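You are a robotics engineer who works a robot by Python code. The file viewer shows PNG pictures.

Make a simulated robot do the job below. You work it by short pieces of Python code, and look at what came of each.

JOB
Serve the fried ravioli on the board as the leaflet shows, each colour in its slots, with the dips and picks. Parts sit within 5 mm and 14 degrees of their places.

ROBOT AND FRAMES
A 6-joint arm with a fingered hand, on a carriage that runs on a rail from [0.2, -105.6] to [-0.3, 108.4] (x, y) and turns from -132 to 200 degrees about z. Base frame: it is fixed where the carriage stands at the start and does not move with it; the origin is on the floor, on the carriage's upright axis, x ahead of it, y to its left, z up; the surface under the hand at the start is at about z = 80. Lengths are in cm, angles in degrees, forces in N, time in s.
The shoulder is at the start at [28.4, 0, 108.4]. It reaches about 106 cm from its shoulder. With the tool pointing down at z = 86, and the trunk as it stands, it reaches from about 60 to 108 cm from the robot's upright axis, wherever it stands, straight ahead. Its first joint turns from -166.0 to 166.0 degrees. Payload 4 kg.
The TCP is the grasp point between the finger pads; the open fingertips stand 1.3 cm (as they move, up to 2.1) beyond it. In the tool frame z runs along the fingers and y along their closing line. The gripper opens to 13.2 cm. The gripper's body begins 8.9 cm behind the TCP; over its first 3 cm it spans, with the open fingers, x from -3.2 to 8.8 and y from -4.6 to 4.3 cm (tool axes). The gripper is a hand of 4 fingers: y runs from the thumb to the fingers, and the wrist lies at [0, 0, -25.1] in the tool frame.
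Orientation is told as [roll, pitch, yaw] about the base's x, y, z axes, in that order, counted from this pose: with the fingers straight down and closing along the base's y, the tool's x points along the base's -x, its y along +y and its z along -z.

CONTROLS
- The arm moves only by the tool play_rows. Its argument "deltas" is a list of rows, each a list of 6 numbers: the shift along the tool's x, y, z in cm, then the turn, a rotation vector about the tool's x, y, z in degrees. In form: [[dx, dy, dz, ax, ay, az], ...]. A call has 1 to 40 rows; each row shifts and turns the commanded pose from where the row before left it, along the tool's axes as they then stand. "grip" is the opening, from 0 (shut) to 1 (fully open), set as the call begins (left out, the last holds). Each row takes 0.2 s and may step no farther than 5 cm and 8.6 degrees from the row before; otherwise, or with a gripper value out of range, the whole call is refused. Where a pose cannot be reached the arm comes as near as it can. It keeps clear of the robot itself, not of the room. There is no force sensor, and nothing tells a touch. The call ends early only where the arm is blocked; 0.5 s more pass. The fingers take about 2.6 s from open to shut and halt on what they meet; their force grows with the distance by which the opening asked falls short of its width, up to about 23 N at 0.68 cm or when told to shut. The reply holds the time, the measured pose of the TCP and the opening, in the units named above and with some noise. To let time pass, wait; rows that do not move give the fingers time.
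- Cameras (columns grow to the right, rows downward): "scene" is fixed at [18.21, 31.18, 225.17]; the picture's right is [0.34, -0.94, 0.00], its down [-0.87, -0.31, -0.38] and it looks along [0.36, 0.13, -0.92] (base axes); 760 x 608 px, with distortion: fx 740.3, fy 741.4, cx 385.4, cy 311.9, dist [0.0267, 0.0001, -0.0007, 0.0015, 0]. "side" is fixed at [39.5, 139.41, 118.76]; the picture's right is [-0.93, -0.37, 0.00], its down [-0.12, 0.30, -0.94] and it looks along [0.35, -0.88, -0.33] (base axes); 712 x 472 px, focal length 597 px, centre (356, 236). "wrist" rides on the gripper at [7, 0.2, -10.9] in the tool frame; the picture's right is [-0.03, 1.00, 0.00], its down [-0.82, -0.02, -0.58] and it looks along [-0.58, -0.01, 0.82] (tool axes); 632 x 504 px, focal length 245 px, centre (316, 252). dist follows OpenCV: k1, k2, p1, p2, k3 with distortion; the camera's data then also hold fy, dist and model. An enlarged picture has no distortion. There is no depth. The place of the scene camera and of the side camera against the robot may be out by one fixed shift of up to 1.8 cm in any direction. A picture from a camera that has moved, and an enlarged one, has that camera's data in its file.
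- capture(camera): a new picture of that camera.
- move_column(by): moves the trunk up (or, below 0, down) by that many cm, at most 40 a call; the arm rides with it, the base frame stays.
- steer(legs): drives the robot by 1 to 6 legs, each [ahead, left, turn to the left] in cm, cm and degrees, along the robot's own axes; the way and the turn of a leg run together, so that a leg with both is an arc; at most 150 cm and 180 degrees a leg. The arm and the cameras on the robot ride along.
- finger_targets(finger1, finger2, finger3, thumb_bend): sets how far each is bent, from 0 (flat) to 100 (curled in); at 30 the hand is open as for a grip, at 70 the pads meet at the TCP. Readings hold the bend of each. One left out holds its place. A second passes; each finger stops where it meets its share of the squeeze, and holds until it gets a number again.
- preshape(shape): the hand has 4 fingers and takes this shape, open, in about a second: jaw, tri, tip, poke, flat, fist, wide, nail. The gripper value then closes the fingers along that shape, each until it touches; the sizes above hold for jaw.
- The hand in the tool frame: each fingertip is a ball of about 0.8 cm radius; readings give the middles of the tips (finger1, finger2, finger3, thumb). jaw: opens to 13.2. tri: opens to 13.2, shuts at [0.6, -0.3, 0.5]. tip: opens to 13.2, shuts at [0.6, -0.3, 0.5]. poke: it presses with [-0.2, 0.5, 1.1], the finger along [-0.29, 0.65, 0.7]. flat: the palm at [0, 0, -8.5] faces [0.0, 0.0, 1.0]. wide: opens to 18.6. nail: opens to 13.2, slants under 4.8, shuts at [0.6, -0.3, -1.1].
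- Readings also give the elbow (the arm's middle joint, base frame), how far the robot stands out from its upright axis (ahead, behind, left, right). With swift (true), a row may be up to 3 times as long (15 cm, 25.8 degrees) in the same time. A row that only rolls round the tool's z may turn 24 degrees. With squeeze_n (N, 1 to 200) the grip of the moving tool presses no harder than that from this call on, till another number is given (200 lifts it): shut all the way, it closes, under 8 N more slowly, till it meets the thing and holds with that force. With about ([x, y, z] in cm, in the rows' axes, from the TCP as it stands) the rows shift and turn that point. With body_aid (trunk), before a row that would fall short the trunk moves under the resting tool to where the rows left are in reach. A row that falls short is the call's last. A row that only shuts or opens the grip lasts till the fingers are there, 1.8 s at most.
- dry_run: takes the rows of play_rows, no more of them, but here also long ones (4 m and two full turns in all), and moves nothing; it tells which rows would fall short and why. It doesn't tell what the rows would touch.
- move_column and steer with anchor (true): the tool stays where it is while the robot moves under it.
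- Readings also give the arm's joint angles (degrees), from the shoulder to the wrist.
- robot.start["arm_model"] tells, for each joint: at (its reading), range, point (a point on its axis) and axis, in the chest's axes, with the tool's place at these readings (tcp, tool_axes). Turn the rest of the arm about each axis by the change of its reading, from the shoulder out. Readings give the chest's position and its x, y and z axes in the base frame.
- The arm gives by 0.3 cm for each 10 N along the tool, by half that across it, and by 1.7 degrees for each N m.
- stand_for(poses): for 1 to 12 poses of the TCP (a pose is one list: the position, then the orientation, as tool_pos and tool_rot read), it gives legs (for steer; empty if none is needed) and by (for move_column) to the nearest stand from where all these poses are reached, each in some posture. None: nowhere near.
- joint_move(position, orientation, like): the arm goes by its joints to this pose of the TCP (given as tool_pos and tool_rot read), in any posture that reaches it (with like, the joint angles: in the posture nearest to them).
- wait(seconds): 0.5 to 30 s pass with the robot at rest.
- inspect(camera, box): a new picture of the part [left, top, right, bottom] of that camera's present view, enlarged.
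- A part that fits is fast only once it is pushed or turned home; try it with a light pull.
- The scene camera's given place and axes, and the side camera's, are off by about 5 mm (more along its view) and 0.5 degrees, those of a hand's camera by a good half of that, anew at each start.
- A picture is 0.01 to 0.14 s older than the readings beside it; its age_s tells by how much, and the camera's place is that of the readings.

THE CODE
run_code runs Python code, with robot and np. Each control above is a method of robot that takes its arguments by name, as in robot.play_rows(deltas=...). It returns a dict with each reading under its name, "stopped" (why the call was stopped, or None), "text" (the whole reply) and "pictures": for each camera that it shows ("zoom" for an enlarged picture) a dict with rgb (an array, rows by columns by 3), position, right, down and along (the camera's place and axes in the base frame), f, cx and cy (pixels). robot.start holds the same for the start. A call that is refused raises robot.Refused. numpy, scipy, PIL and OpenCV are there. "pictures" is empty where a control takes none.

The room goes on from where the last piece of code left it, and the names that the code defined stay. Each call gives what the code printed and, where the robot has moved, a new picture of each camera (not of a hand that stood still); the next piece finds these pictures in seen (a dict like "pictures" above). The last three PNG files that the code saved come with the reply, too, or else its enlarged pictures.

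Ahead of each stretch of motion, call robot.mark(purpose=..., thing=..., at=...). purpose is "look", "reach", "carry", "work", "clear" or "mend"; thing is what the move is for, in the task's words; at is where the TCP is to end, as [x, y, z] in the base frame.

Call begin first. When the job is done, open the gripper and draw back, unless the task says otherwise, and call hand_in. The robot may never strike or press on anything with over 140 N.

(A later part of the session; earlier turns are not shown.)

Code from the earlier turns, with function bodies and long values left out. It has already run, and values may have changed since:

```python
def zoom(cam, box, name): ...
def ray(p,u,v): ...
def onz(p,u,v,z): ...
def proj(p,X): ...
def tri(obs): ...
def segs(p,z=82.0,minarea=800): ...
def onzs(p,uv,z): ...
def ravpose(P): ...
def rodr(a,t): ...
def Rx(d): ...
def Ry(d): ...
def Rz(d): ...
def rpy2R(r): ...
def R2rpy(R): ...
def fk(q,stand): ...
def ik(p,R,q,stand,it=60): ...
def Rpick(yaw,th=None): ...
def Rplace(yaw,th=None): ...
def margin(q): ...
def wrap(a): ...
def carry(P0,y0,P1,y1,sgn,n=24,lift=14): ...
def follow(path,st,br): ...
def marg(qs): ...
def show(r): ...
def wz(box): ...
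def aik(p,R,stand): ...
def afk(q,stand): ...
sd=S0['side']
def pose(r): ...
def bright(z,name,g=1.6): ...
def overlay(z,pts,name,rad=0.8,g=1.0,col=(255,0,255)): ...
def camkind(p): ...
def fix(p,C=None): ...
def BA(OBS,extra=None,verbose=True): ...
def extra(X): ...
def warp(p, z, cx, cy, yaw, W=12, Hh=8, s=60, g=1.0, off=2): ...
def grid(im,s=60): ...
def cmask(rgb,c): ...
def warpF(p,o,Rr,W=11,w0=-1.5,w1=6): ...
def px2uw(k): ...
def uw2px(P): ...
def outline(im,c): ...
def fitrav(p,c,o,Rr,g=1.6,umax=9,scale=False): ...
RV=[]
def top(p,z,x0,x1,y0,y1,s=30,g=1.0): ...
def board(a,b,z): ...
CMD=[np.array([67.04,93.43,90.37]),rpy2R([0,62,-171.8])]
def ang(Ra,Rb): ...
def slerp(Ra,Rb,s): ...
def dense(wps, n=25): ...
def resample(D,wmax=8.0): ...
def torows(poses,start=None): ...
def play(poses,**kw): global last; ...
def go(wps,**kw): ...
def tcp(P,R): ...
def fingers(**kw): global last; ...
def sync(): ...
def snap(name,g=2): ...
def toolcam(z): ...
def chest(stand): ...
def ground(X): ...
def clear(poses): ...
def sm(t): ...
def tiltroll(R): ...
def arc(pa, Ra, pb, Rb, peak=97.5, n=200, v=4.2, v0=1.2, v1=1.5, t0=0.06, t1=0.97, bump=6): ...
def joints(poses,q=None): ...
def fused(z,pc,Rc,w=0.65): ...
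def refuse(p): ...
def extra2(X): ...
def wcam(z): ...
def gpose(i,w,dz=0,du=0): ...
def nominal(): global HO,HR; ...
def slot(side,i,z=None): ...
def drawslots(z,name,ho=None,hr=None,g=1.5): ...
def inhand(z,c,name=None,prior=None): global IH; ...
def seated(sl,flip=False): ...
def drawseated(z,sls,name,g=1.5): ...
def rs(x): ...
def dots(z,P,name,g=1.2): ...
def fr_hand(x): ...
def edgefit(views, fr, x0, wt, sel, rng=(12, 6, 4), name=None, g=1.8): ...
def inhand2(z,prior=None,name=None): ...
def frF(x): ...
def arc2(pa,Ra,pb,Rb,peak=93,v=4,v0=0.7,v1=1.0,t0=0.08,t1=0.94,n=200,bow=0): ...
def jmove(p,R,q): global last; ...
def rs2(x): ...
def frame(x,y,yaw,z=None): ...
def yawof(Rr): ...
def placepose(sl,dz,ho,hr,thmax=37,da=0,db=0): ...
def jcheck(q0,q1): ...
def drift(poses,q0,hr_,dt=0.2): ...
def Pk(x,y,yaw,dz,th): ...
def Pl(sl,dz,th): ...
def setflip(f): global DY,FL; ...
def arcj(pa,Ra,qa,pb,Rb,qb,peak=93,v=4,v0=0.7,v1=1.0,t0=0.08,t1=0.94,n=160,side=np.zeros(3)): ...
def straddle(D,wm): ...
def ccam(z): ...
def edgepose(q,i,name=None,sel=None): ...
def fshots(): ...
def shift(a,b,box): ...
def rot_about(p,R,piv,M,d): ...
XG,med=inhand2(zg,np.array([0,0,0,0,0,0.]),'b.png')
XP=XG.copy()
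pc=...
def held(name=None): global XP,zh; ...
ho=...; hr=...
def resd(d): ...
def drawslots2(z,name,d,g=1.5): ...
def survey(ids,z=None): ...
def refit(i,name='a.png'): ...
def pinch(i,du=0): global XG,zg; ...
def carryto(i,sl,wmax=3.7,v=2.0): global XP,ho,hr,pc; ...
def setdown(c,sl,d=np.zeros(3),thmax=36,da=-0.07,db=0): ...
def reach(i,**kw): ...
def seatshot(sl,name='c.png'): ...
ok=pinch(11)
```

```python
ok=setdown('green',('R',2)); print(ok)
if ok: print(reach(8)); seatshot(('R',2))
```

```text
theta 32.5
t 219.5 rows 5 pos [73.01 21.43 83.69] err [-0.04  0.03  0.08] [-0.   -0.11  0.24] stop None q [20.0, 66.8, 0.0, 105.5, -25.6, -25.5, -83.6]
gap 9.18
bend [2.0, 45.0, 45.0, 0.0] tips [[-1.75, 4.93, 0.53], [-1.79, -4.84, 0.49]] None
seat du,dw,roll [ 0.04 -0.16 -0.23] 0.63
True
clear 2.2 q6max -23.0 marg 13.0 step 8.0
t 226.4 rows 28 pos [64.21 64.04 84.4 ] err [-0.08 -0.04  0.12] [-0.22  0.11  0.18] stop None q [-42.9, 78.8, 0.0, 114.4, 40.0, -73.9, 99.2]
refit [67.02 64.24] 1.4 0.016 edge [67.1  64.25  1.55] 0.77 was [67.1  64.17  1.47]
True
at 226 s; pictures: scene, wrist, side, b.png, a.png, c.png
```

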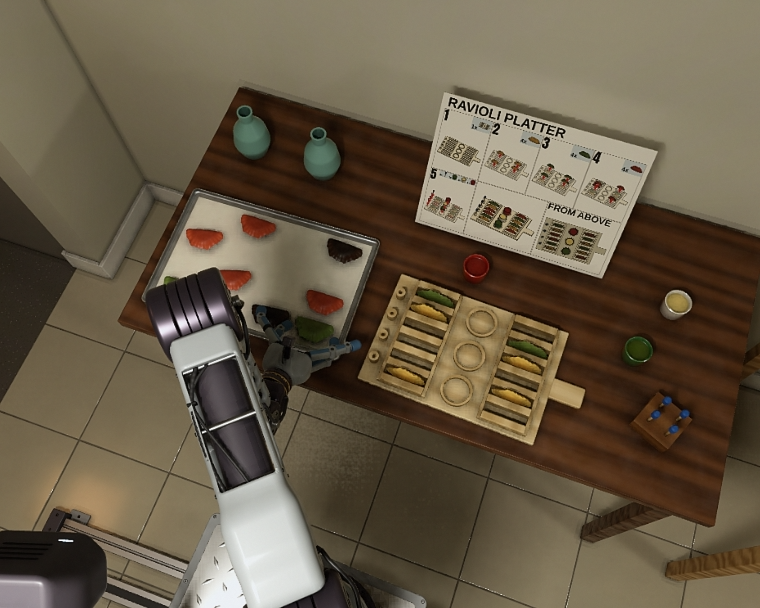

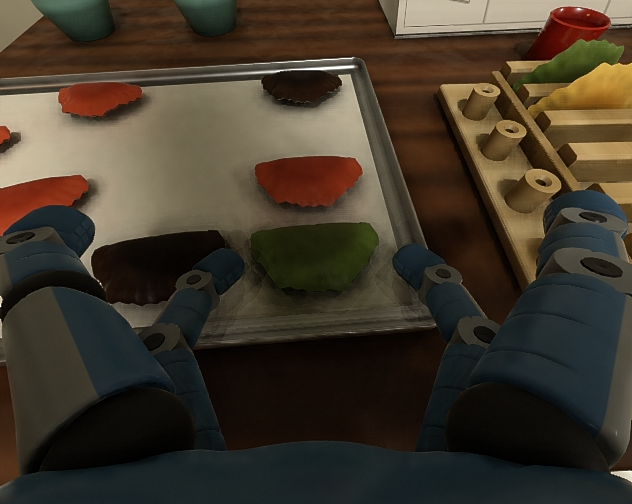

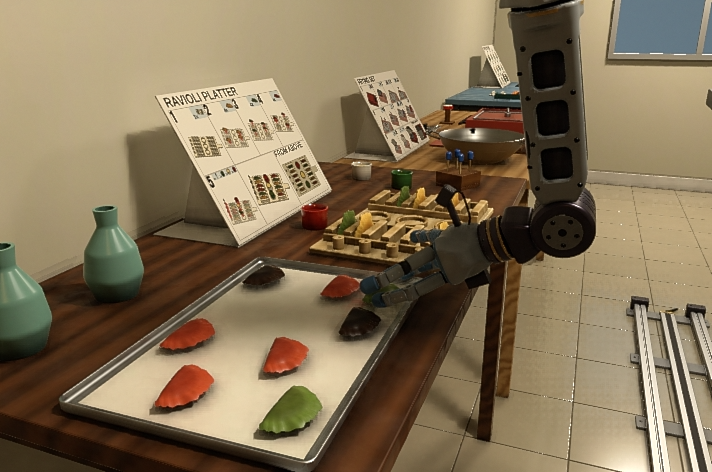

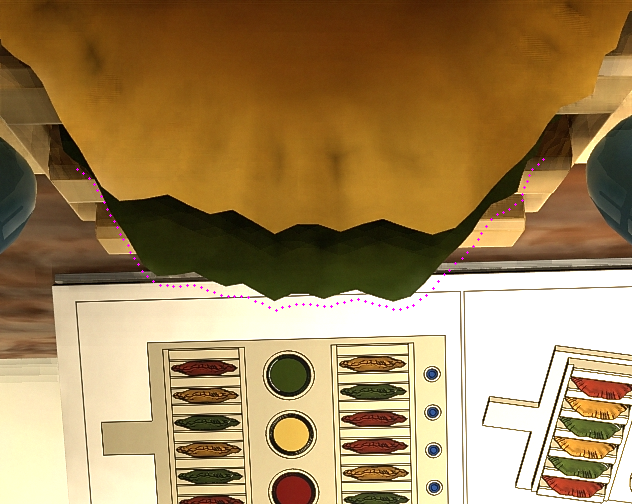

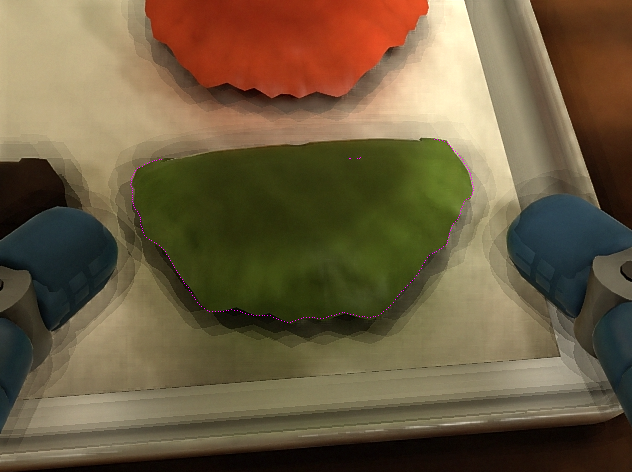

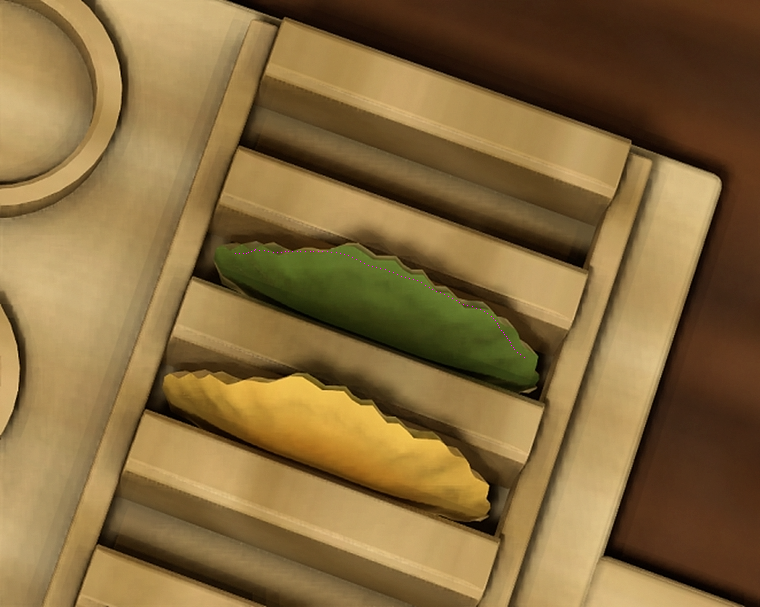

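```python
def carryto(i,sl,wmax=3.7,v=2.0):
    global ho,hr,XP,pc
    XP=XG.copy(); XP[3]=-6; xe=XP+[0,-0.06,-0.04,0,0,0]; ho,hr=fr_hand(xe)
    robot.mark(purpose="carry",thing=RV[i][0]+" ravioli",at=placepose(sl,0,ho,hr,36)[0].tolist())
    pb,Rb=placepose(sl,2.0,ho,hr,36)
    D=arc(CMD[0],CMD[1],pb,Rb,v=v,v0=0.5,v1=0.6,t0=0.07,t1=0.95,peak=96.5,bump=3)
    bow=np.clip(72-(CMD[0][0]+pb[0])/2,0,6)
    D=[(p+[bow*np.sin(np.pi*sm((t-0.07)/0.88)),0,0],R,vv) for (p,R,vv),t in zip(D,np.linspace(0,1,len(D)))]
    pc=resample(D,wmax=wmax); Q=joints(pc); c=clear(pc)
    print('rows',len(pc),'clear',c[4:-5].min().round(1),'q6max',Q[:,5].max().round(),'marg',marg(Q).min().round(),'step',np.abs(np.diff(Q,axis=0)).max().round(),'drift',drift(pc,Q[0],hr)[-1])
    S=slot(*sl); dev=[abs((p+R@ho-S)[0]) for p,R in pc[len(pc)//2:] if (p+R@ho)[2]<87.0]; print('dev',np.round(max(dev),2))
    assert c[4:-5].min()>0.5 and marg(Q).min()>1.5 and np.abs(np.diff(Q,axis=0)).max()<15 and max(dev)<1.5
    k=len(pc)//2; play(pc[:k])
    if not held('a.png') or abs(XP[1])>0.28: print('CHECK'); return False
    play(pc[k:]); ok=held('a.png'); ho,hr=fr_hand(XP)
    zQ=wz([130,60,490,347]); drawslots2(zQ,'b.png',np.zeros(3))
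    u,v_=proj(fix(sd),slot(*sl,85))[0]; zP2=zoom('side',[int(u-40),int(v_-32),int(u+40),int(v_+21)],'c.png'); drawslots(zP2,'c.png',ho,hr)
    return ok
RV[8][1]=67.07
ok=pinch(8); print(ok)
if ok: print(carryto(8,('R',4)))
```

```text
t 227.8 rows 5 pos [66.59 64.15 83.38] err [-0.02 -0.06 -0.  ] [-0.26  0.11  0.29] stop None q [-40.9, 79.8, 0.0, 110.6, 38.7, -72.0, 96.9]
bend [2.0, 47.0, 47.0, 0.0] tips [[-1.81, 4.65, 0.6], [-1.85, -4.58, 0.5]] None
inhand [-0.07 -0.06 -0.03 -2.1  -0.08  0.19] med 0.46
gap 9.23
True
rows 56 clear 2.6 q6max -31.0 marg 20.0 step 4.0 drift [-0.   -0.04 -0.04  0.07]
dev 0.0
t 234.7 rows 28 pos [72.44 44.97 96.94] err [ 0.03 -0.06  0.11] [-0.01  0.01  0.01] stop None q [-9.8, 53.9, 0.0, 127.3, 10.0, -52.3, 1.5]
gap 9.23
inhand [-0.07 -0.1  -0.04 -6.86  0.01  0.2 ] med 0.46
t 240.7 rows 28 pos [66.09 21.58 85.66] err [ 0.19 -0.06  0.04] [-0.09 -0.01 -0.  ] stop None q [23.0, 62.5, 0.0, 118.0, -22.5, -32.5, -90.5]
gap 9.23
inhand [-0.07 -0.11 -0.05 -6.95  0.03  0.22] med 0.47
True
at 241 s; pictures: scene, wrist, side, a.png, b.png, c.png
```

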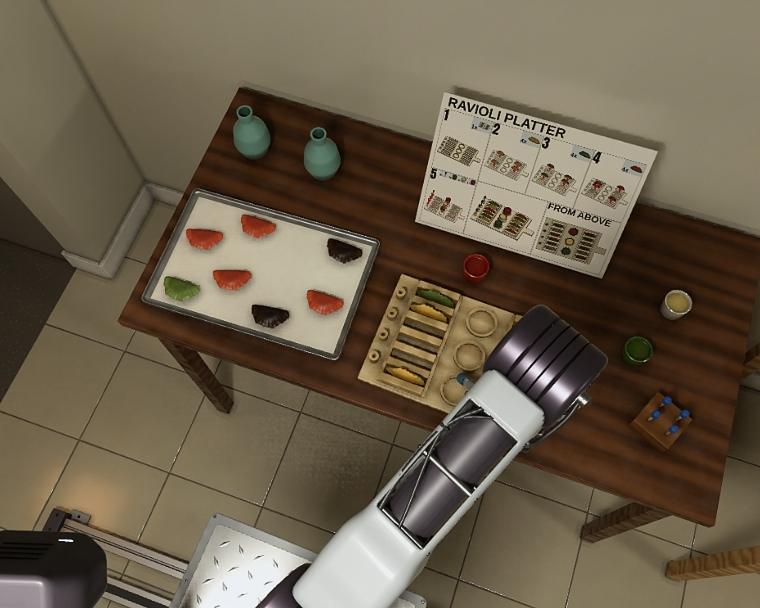

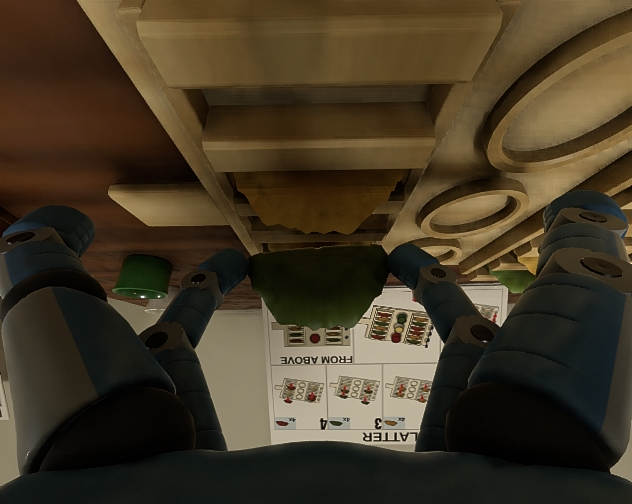

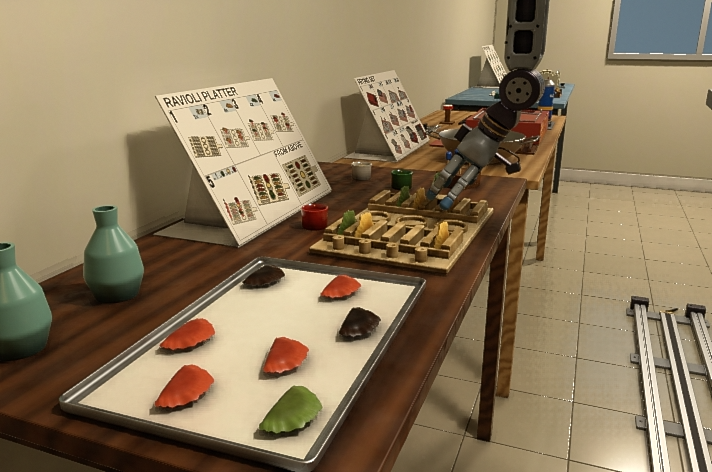

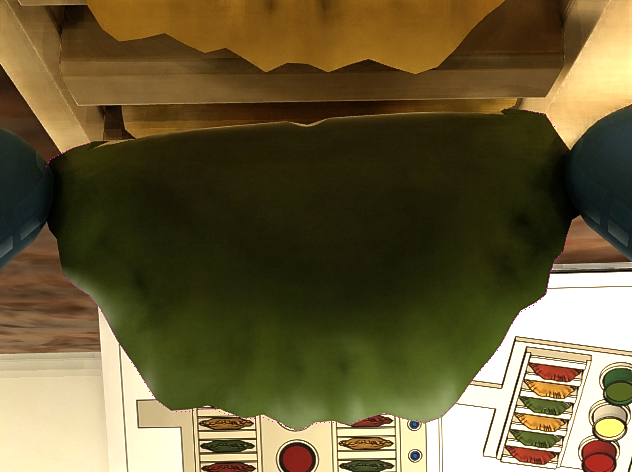

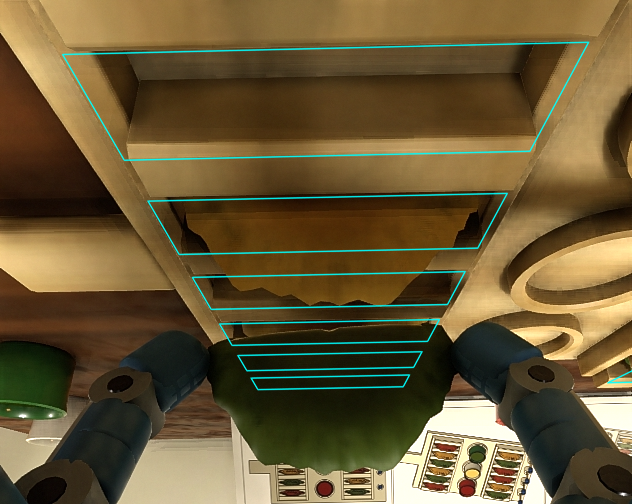

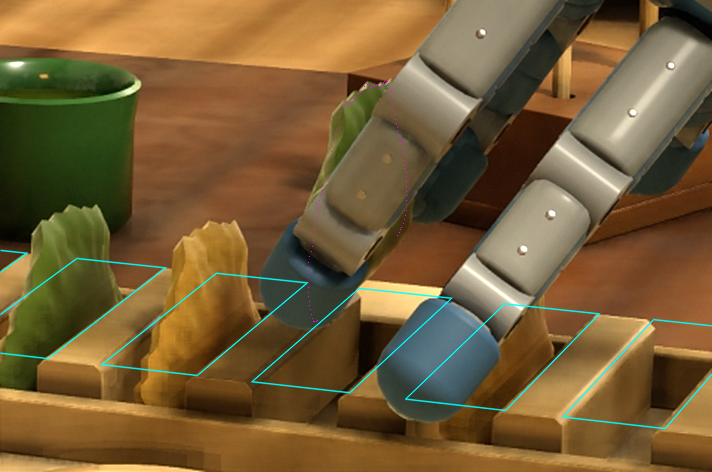

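```python
ok=setdown('green',('R',4),db=0.06); print(ok)
if ok: print(reach(9)); seatshot(('R',4))
```

```text
theta 32.9
t 242.2 rows 5 pos [65.87 21.64 83.71] err [ 0.01 -0.07  0.12] [-0.25 -0.05  0.14] stop None q [23.0, 65.5, 0.0, 116.9, -21.2, -35.2, -92.2]
gap 9.23
bend [2.0, 45.0, 45.0, 0.0] tips [[-1.86, 5.01, 0.57], [-1.8, -4.96, 0.51]] None
seat du,dw,roll [-0.05 -0.13 -0.59] 0.54
True
clear 2.3 q6max -33.0 marg 10.0 step 9.0
t 249.2 rows 28 pos [63.26 94.18 84.31] err [-0.19  0.05  0.03] [-0.03  0.2   0.33] stop None q [-65.3, 85.6, 0.0, 69.6, 81.1, -56.8, 62.4]
refit [66.35 94.14] -0.0 0.017 edge [66.37 94.13 -0.3 ] 0.51 was [66.26 94.15 -0.12]
True
at 249 s; pictures: scene, wrist, side, b.png, a.png, c.png
```

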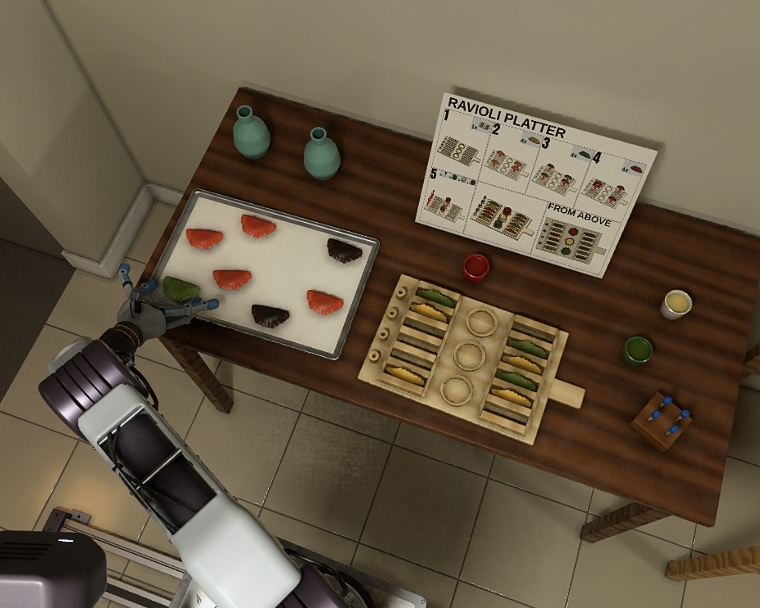

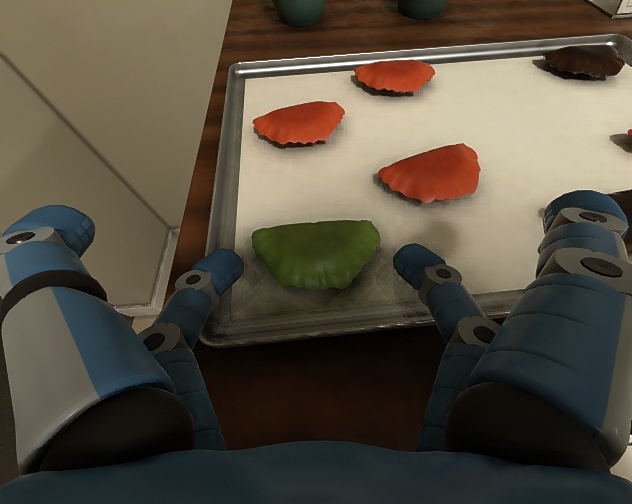

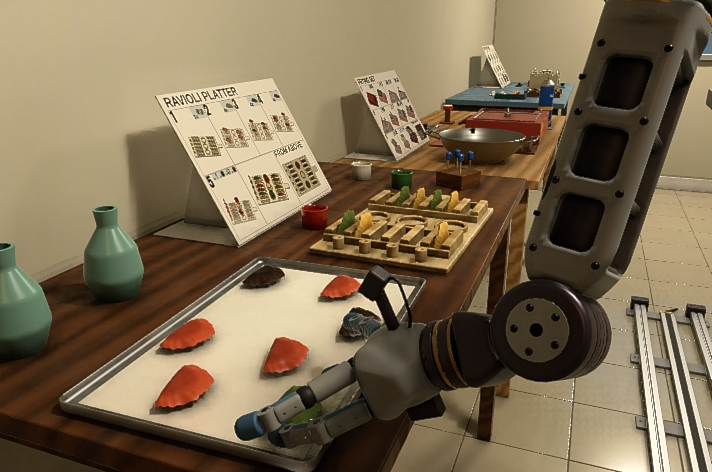

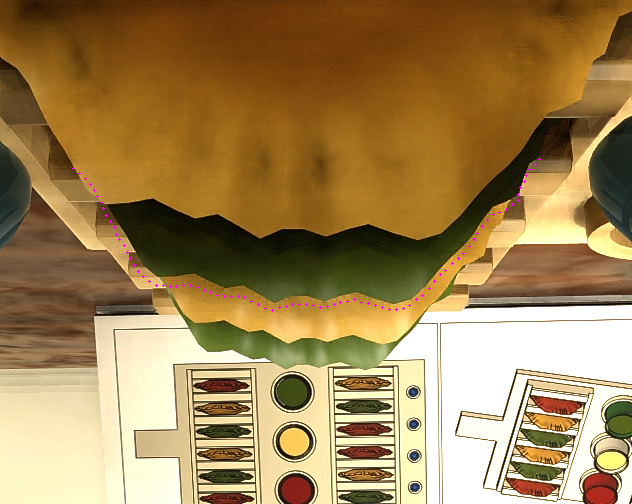

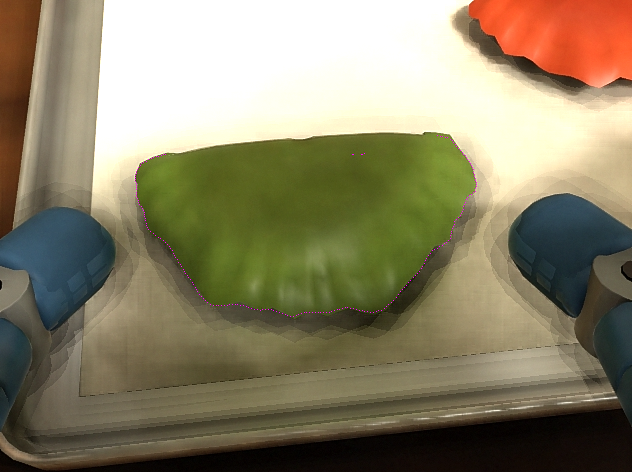

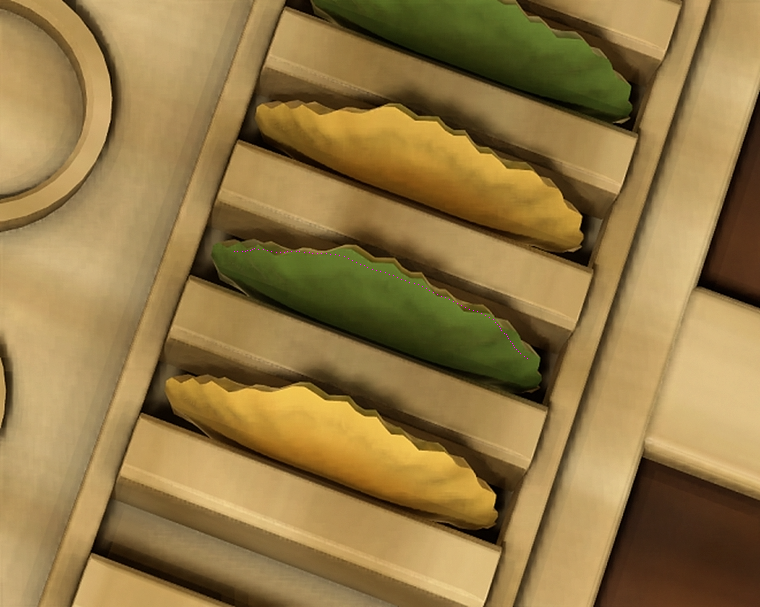

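```python
ok=pinch(9); print(ok)
if ok: print(carryto(9,('L',5)))
```

```text
t 250.7 rows 5 pos [65.67 94.06 83.27] err [-0.22 -0.05 -0.11] [-0.06  0.4  -0.18] stop None q [-63.2, 87.7, 0.0, 65.4, 80.5, -55.6, 60.1]
bend [2.0, 47.0, 47.0, 0.0] tips [[-1.79, 4.62, 0.58], [-1.76, -4.62, 0.57]] None
inhand [-0.06  0.01 -0.04 -2.27  0.04 -0.29] med 0.48
gap 9.24
True
rows 56 clear 3.5 q6max -39.0 marg 16.0 step 4.0 drift [ 0.   -0.05 -0.07  0.07]
dev 0.0
t 257.7 rows 28 pos [70.64 70.49 96.89] err [-0.27 -0.11  0.06] [-0.16 -0.08 -0.17] stop None q [-41.5, 56.6, 0.0, 111.6, 50.9, -43.1, -10.9]
gap 9.24
inhand [-0.05 -0.05 -0.06 -8.14  0.35 -0.42] med 0.46
t 263.6 rows 28 pos [62.85 42.81 85.74] err [-0.18  0.04  0.12] [ 0.25 -0.01  0.06] stop None q [-6.7, 62.4, 0.0, 128.3, 5.3, -42.6, -87.9]
gap 9.24
inhand [-0.05 -0.05 -0.07 -8.09  0.19 -0.19] med 0.42
True
at 264 s; pictures: scene, wrist, side, a.png, b.png, c.png
```

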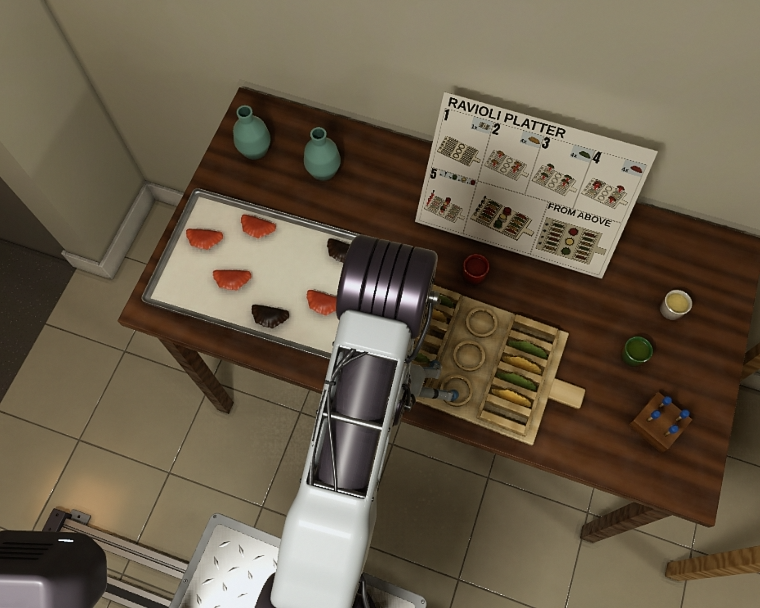

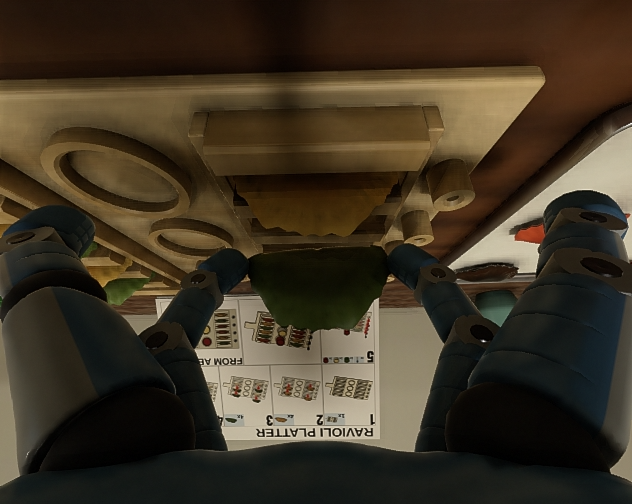

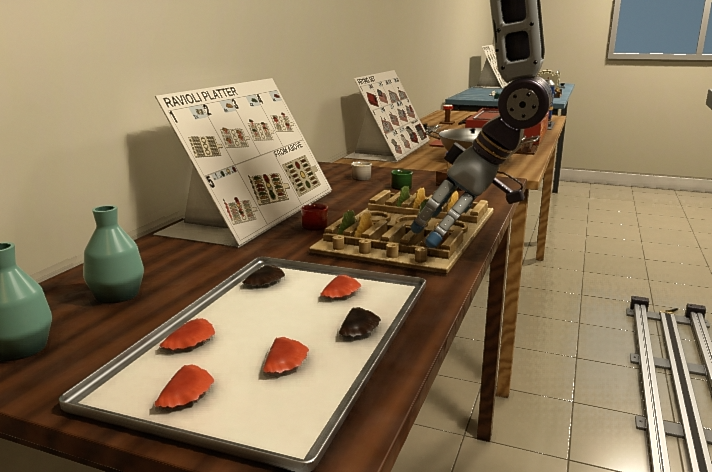

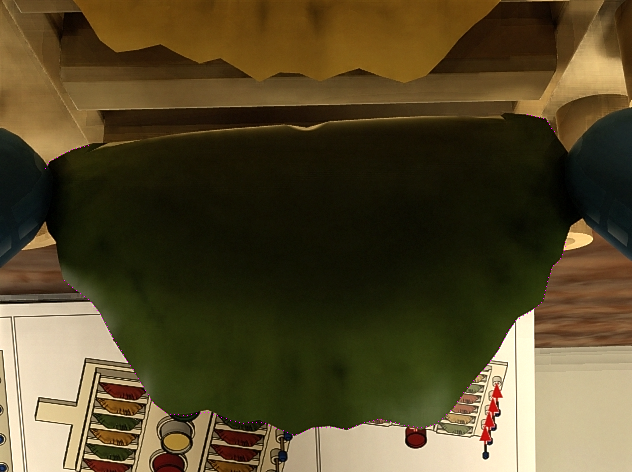

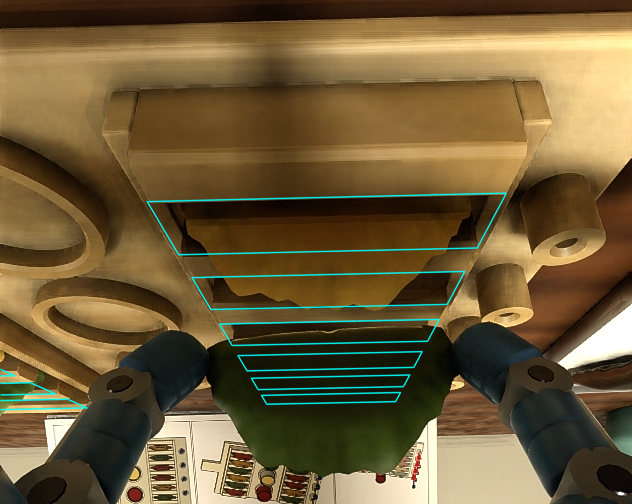

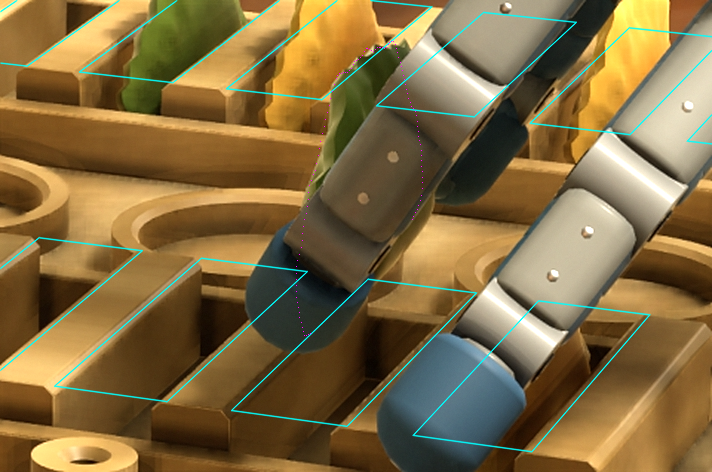

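```python
import inspect as _i
ok=setdown('green',('L',5)); print(ok)
```

```text
theta 34.1
t 265.0 rows 5 pos [62.94 42.81 83.61] err [-0.06  0.03  0.05] [-0.08 -0.01 -0.03] stop None q [-7.1, 66.5, 0.0, 127.1, 5.7, -47.6, -87.7]
gap 9.24
bend [2.0, 45.0, 45.0, 0.0] tips [[-1.84, 5.03, 0.68], [-1.81, -5.01, 0.5]] None
seat du,dw,roll [ 0.01 -0.04 -0.11] 0.59
True
at 266 s; pictures: scene, wrist, side, b.png
```

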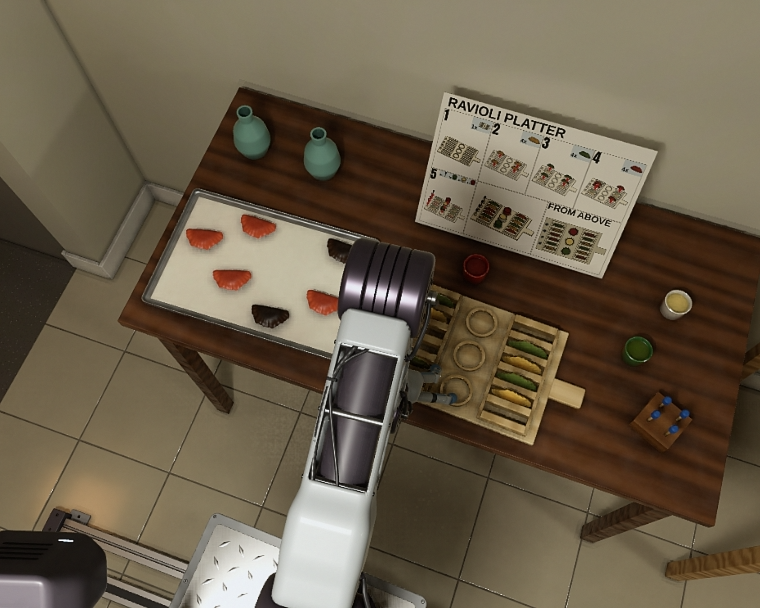

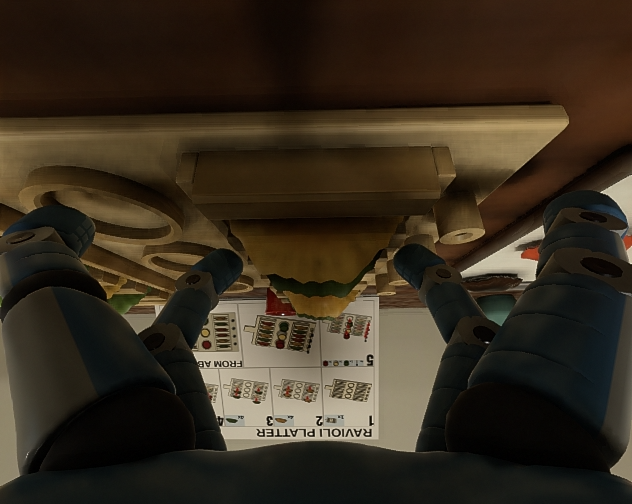

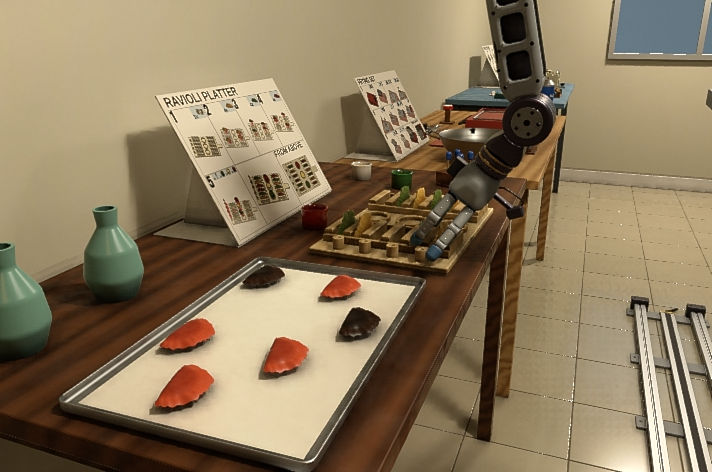

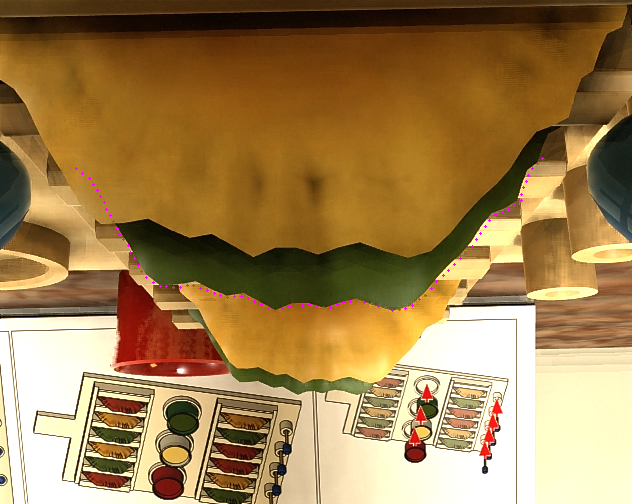

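```python
survey([1,2,3])
```

```text
1 red [71.99 85.43] 16.7 0.031
2 red [78.93 94.95] 12.3 0.025
3 red [85.46 84.74] -1.2 0.025
at 266 s; pictures: c.png
```

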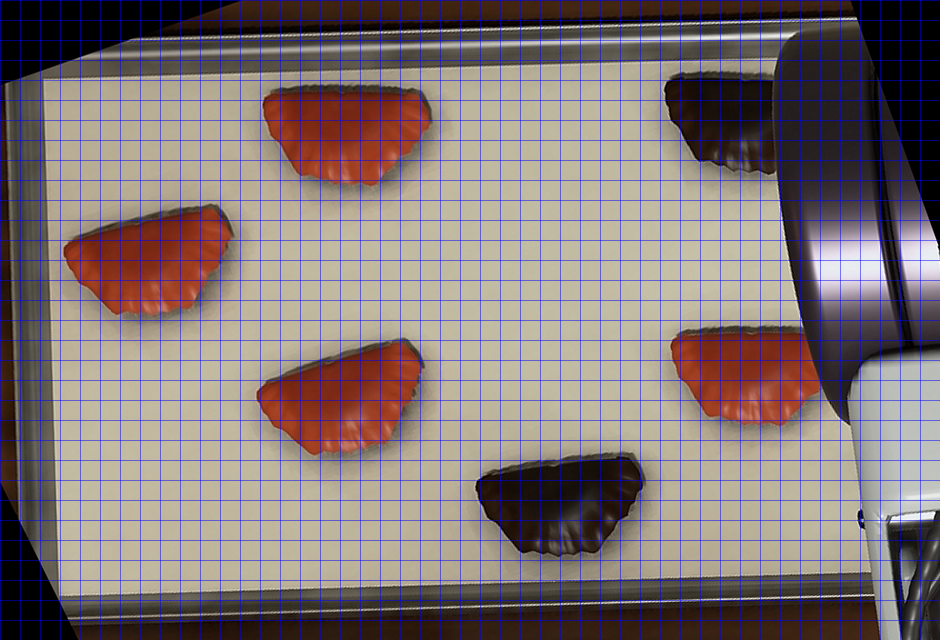

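```python
ok=reach(0); print(ok); seatshot(('L',5))
```

```text
clear 2.3 q6max -44.0 marg 12.0 step 8.0
t 272.2 rows 28 pos [70.56 64.45 84.45] err [-0.04  0.1   0.17] [-0.04  0.   -0.02] stop None q [-38.4, 78.3, 0.0, 106.4, 39.2, -67.5, 93.2]
refit [73.33 64.27] 0.2 0.014 edge [73.39 64.29  0.41] 0.77 was [73.41 64.36 -0.17]
True
at 272 s; pictures: scene, wrist, side, a.png, c.png
```

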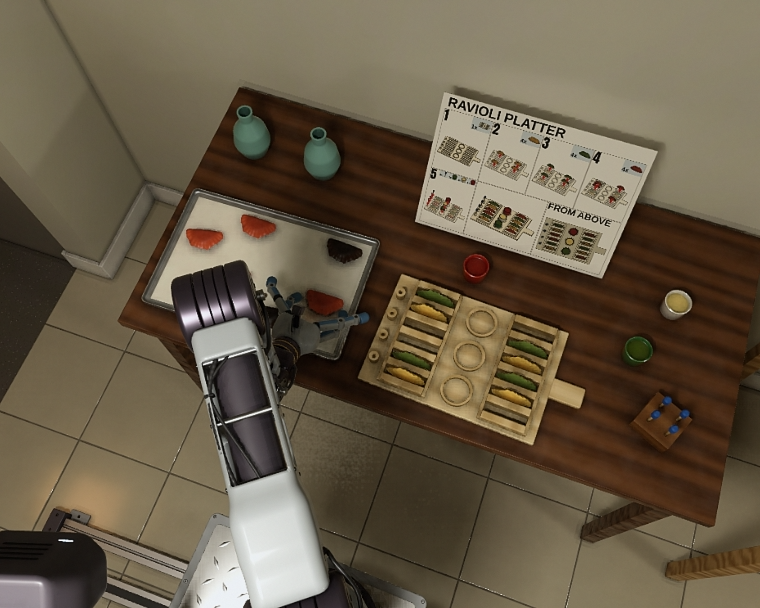

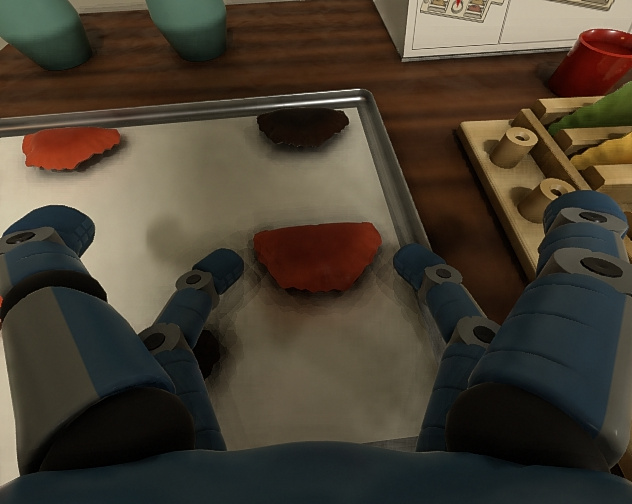

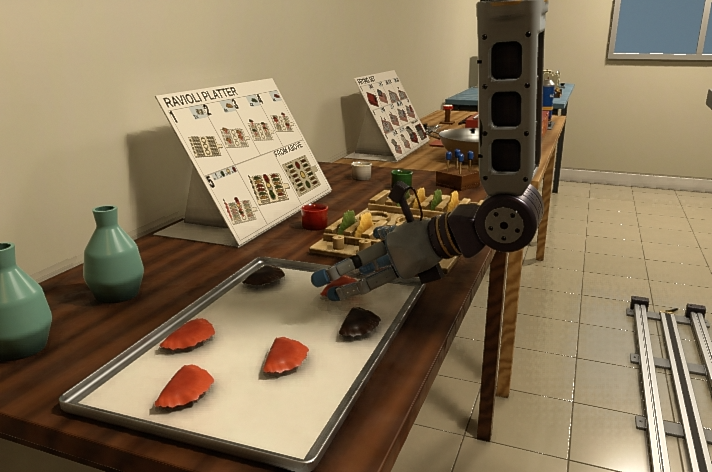

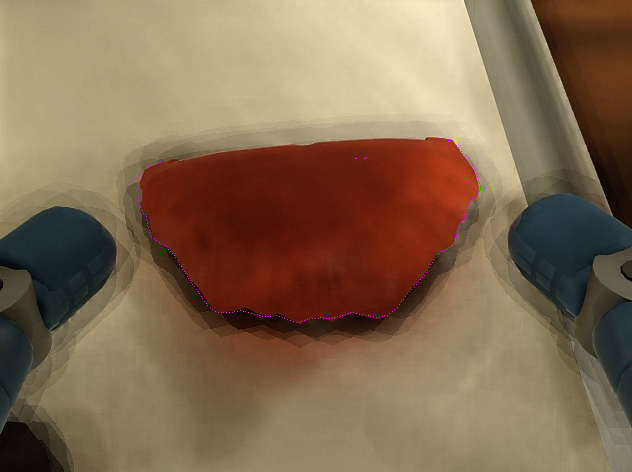

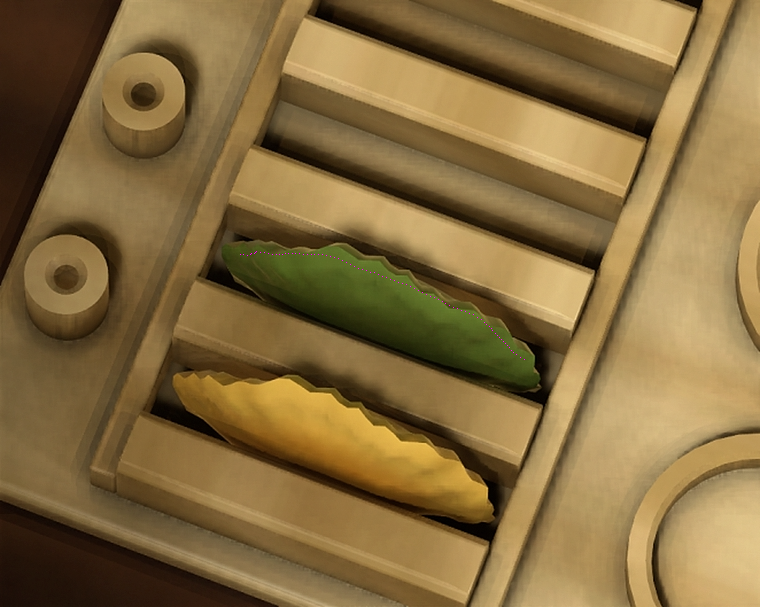

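```python
ok=pinch(0); print(ok,XG)
if ok: ok=carryto(0,('L',3)); print(ok,XP)
```

```text
t 273.7 rows 5 pos [72.77 64.31 83.5 ] err [-0.1   0.06  0.12] [-0.13  0.11  0.03] stop None q [-36.4, 79.7, 0.0, 102.7, 37.3, -65.8, 91.5]
bend [2.0, 47.0, 47.0, 0.0] tips [[-1.81, 4.58, 0.61], [-1.75, -4.64, 0.34]] None
inhand [-0.06 -0.22 -0.03 -2.1   0.08 -0.2 ] med 0.49
gap 9.22
True [-0.06 -0.22 -0.03 -2.1   0.08 -0.2 ]
rows 56 clear 2.7 q6max -30.0 marg 23.0 step 4.0 drift [ 0.   -0.02 -0.03  0.06]
dev 0.0
t 280.6 rows 28 pos [72.26 55.4  97.  ] err [-0.19  0.06  0.17] [-0.05  0.21  0.25] stop None q [-24.0, 54.4, 0.0, 122.9, 25.6, -48.6, -0.3]
gap 9.22
inhand [-0.06 -0.27 -0.06 -6.22  0.27 -0.19] med 0.48
t 286.6 rows 28 pos [70.14 42.55 85.84] err [-0.08  0.03  0.22] [ 0.25 -0.01 -0.  ] stop None q [-5.5, 62.4, 0.0, 117.5, 5.6, -32.0, -89.7]
gap 9.22
inhand [-0.06 -0.28 -0.06 -5.42  0.28 -0.21] med 0.44
True [-0.06 -0.28 -0.06 -5.42  0.28 -0.21]
at 287 s; pictures: scene, wrist, side, a.png, b.png, c.png
```

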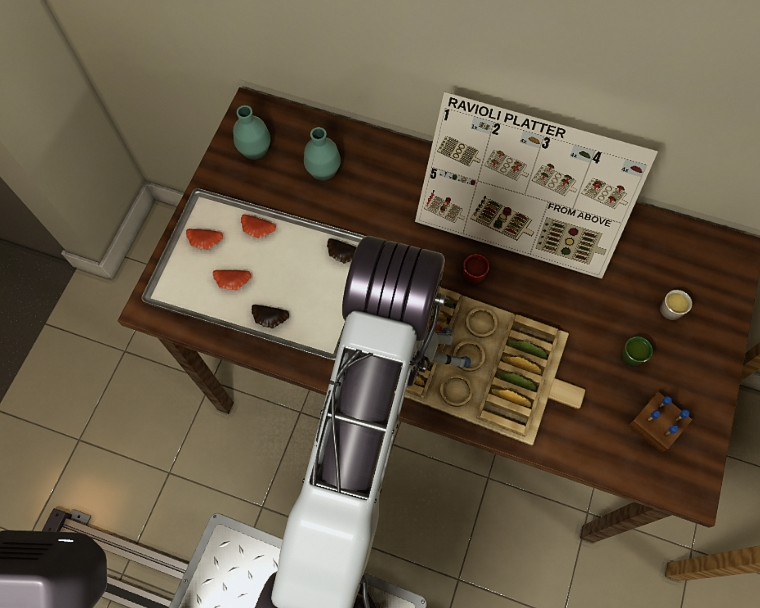

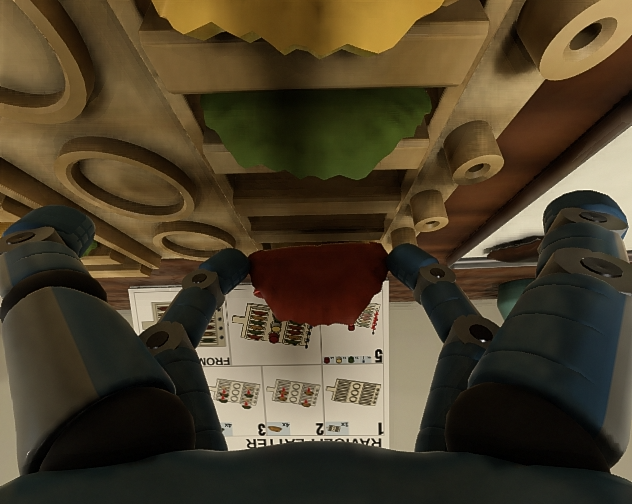

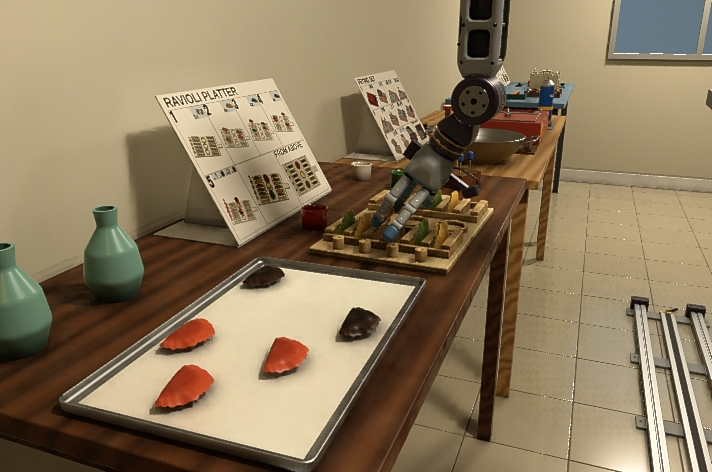

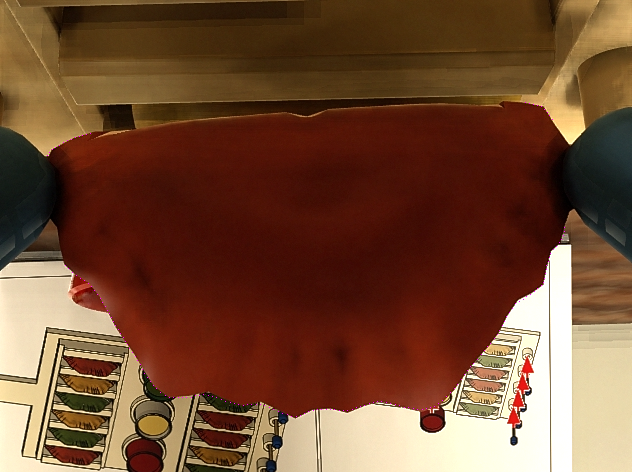

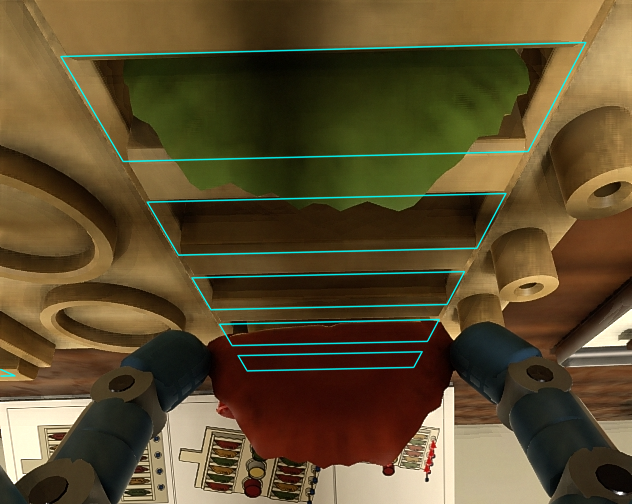

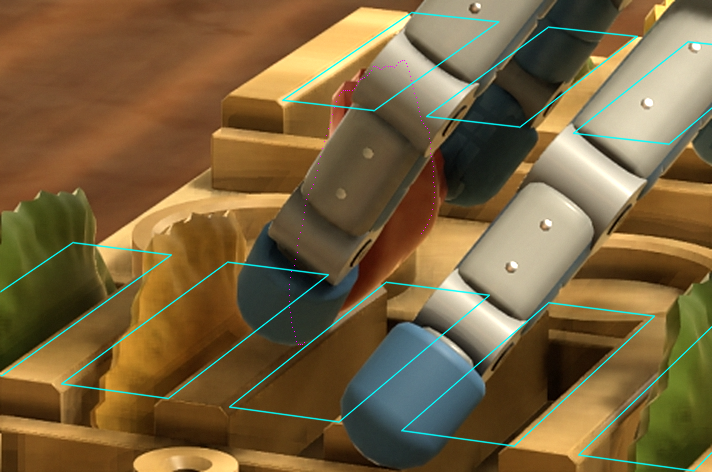

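```python
ok=setdown('red',('L',3),da=-0.04); print(ok)
if ok: ok=reach(1); print(ok); seatshot(('L',3))
```

```text
theta 31.4
t 287.9 rows 5 pos [70.06 42.61 83.7 ] err [-0.12  0.08  0.06] [-0.01 -0.18  0.17] stop None q [-5.7, 65.1, 0.0, 115.6, 6.0, -32.4, -89.9]
gap 9.22
bend [2.0, 45.0, 45.0, 0.0] tips [[-1.83, 4.89, 0.51], [-1.77, -5.05, 0.5]] None
seat du,dw,roll [ 0.11 -0.15 -0.09] 0.82
True
clear 2.2 q6max -29.0 marg 22.0 step 8.0
t 294.6 rows 27 pos [69.12 84.73 84.31] err [-0.19  0.13  0.03] [ 0.09  0.02 -0.22] stop None q [-51.0, 80.1, 0.0, 91.2, 39.3, -57.2, 84.1]
refit [71.98 85.25] 16.9 0.018 edge [72.02 85.28 17.19] 0.74 was [71.99 85.43 16.7 ]
True
at 295 s; pictures: scene, wrist, side, b.png, a.png, c.png
```

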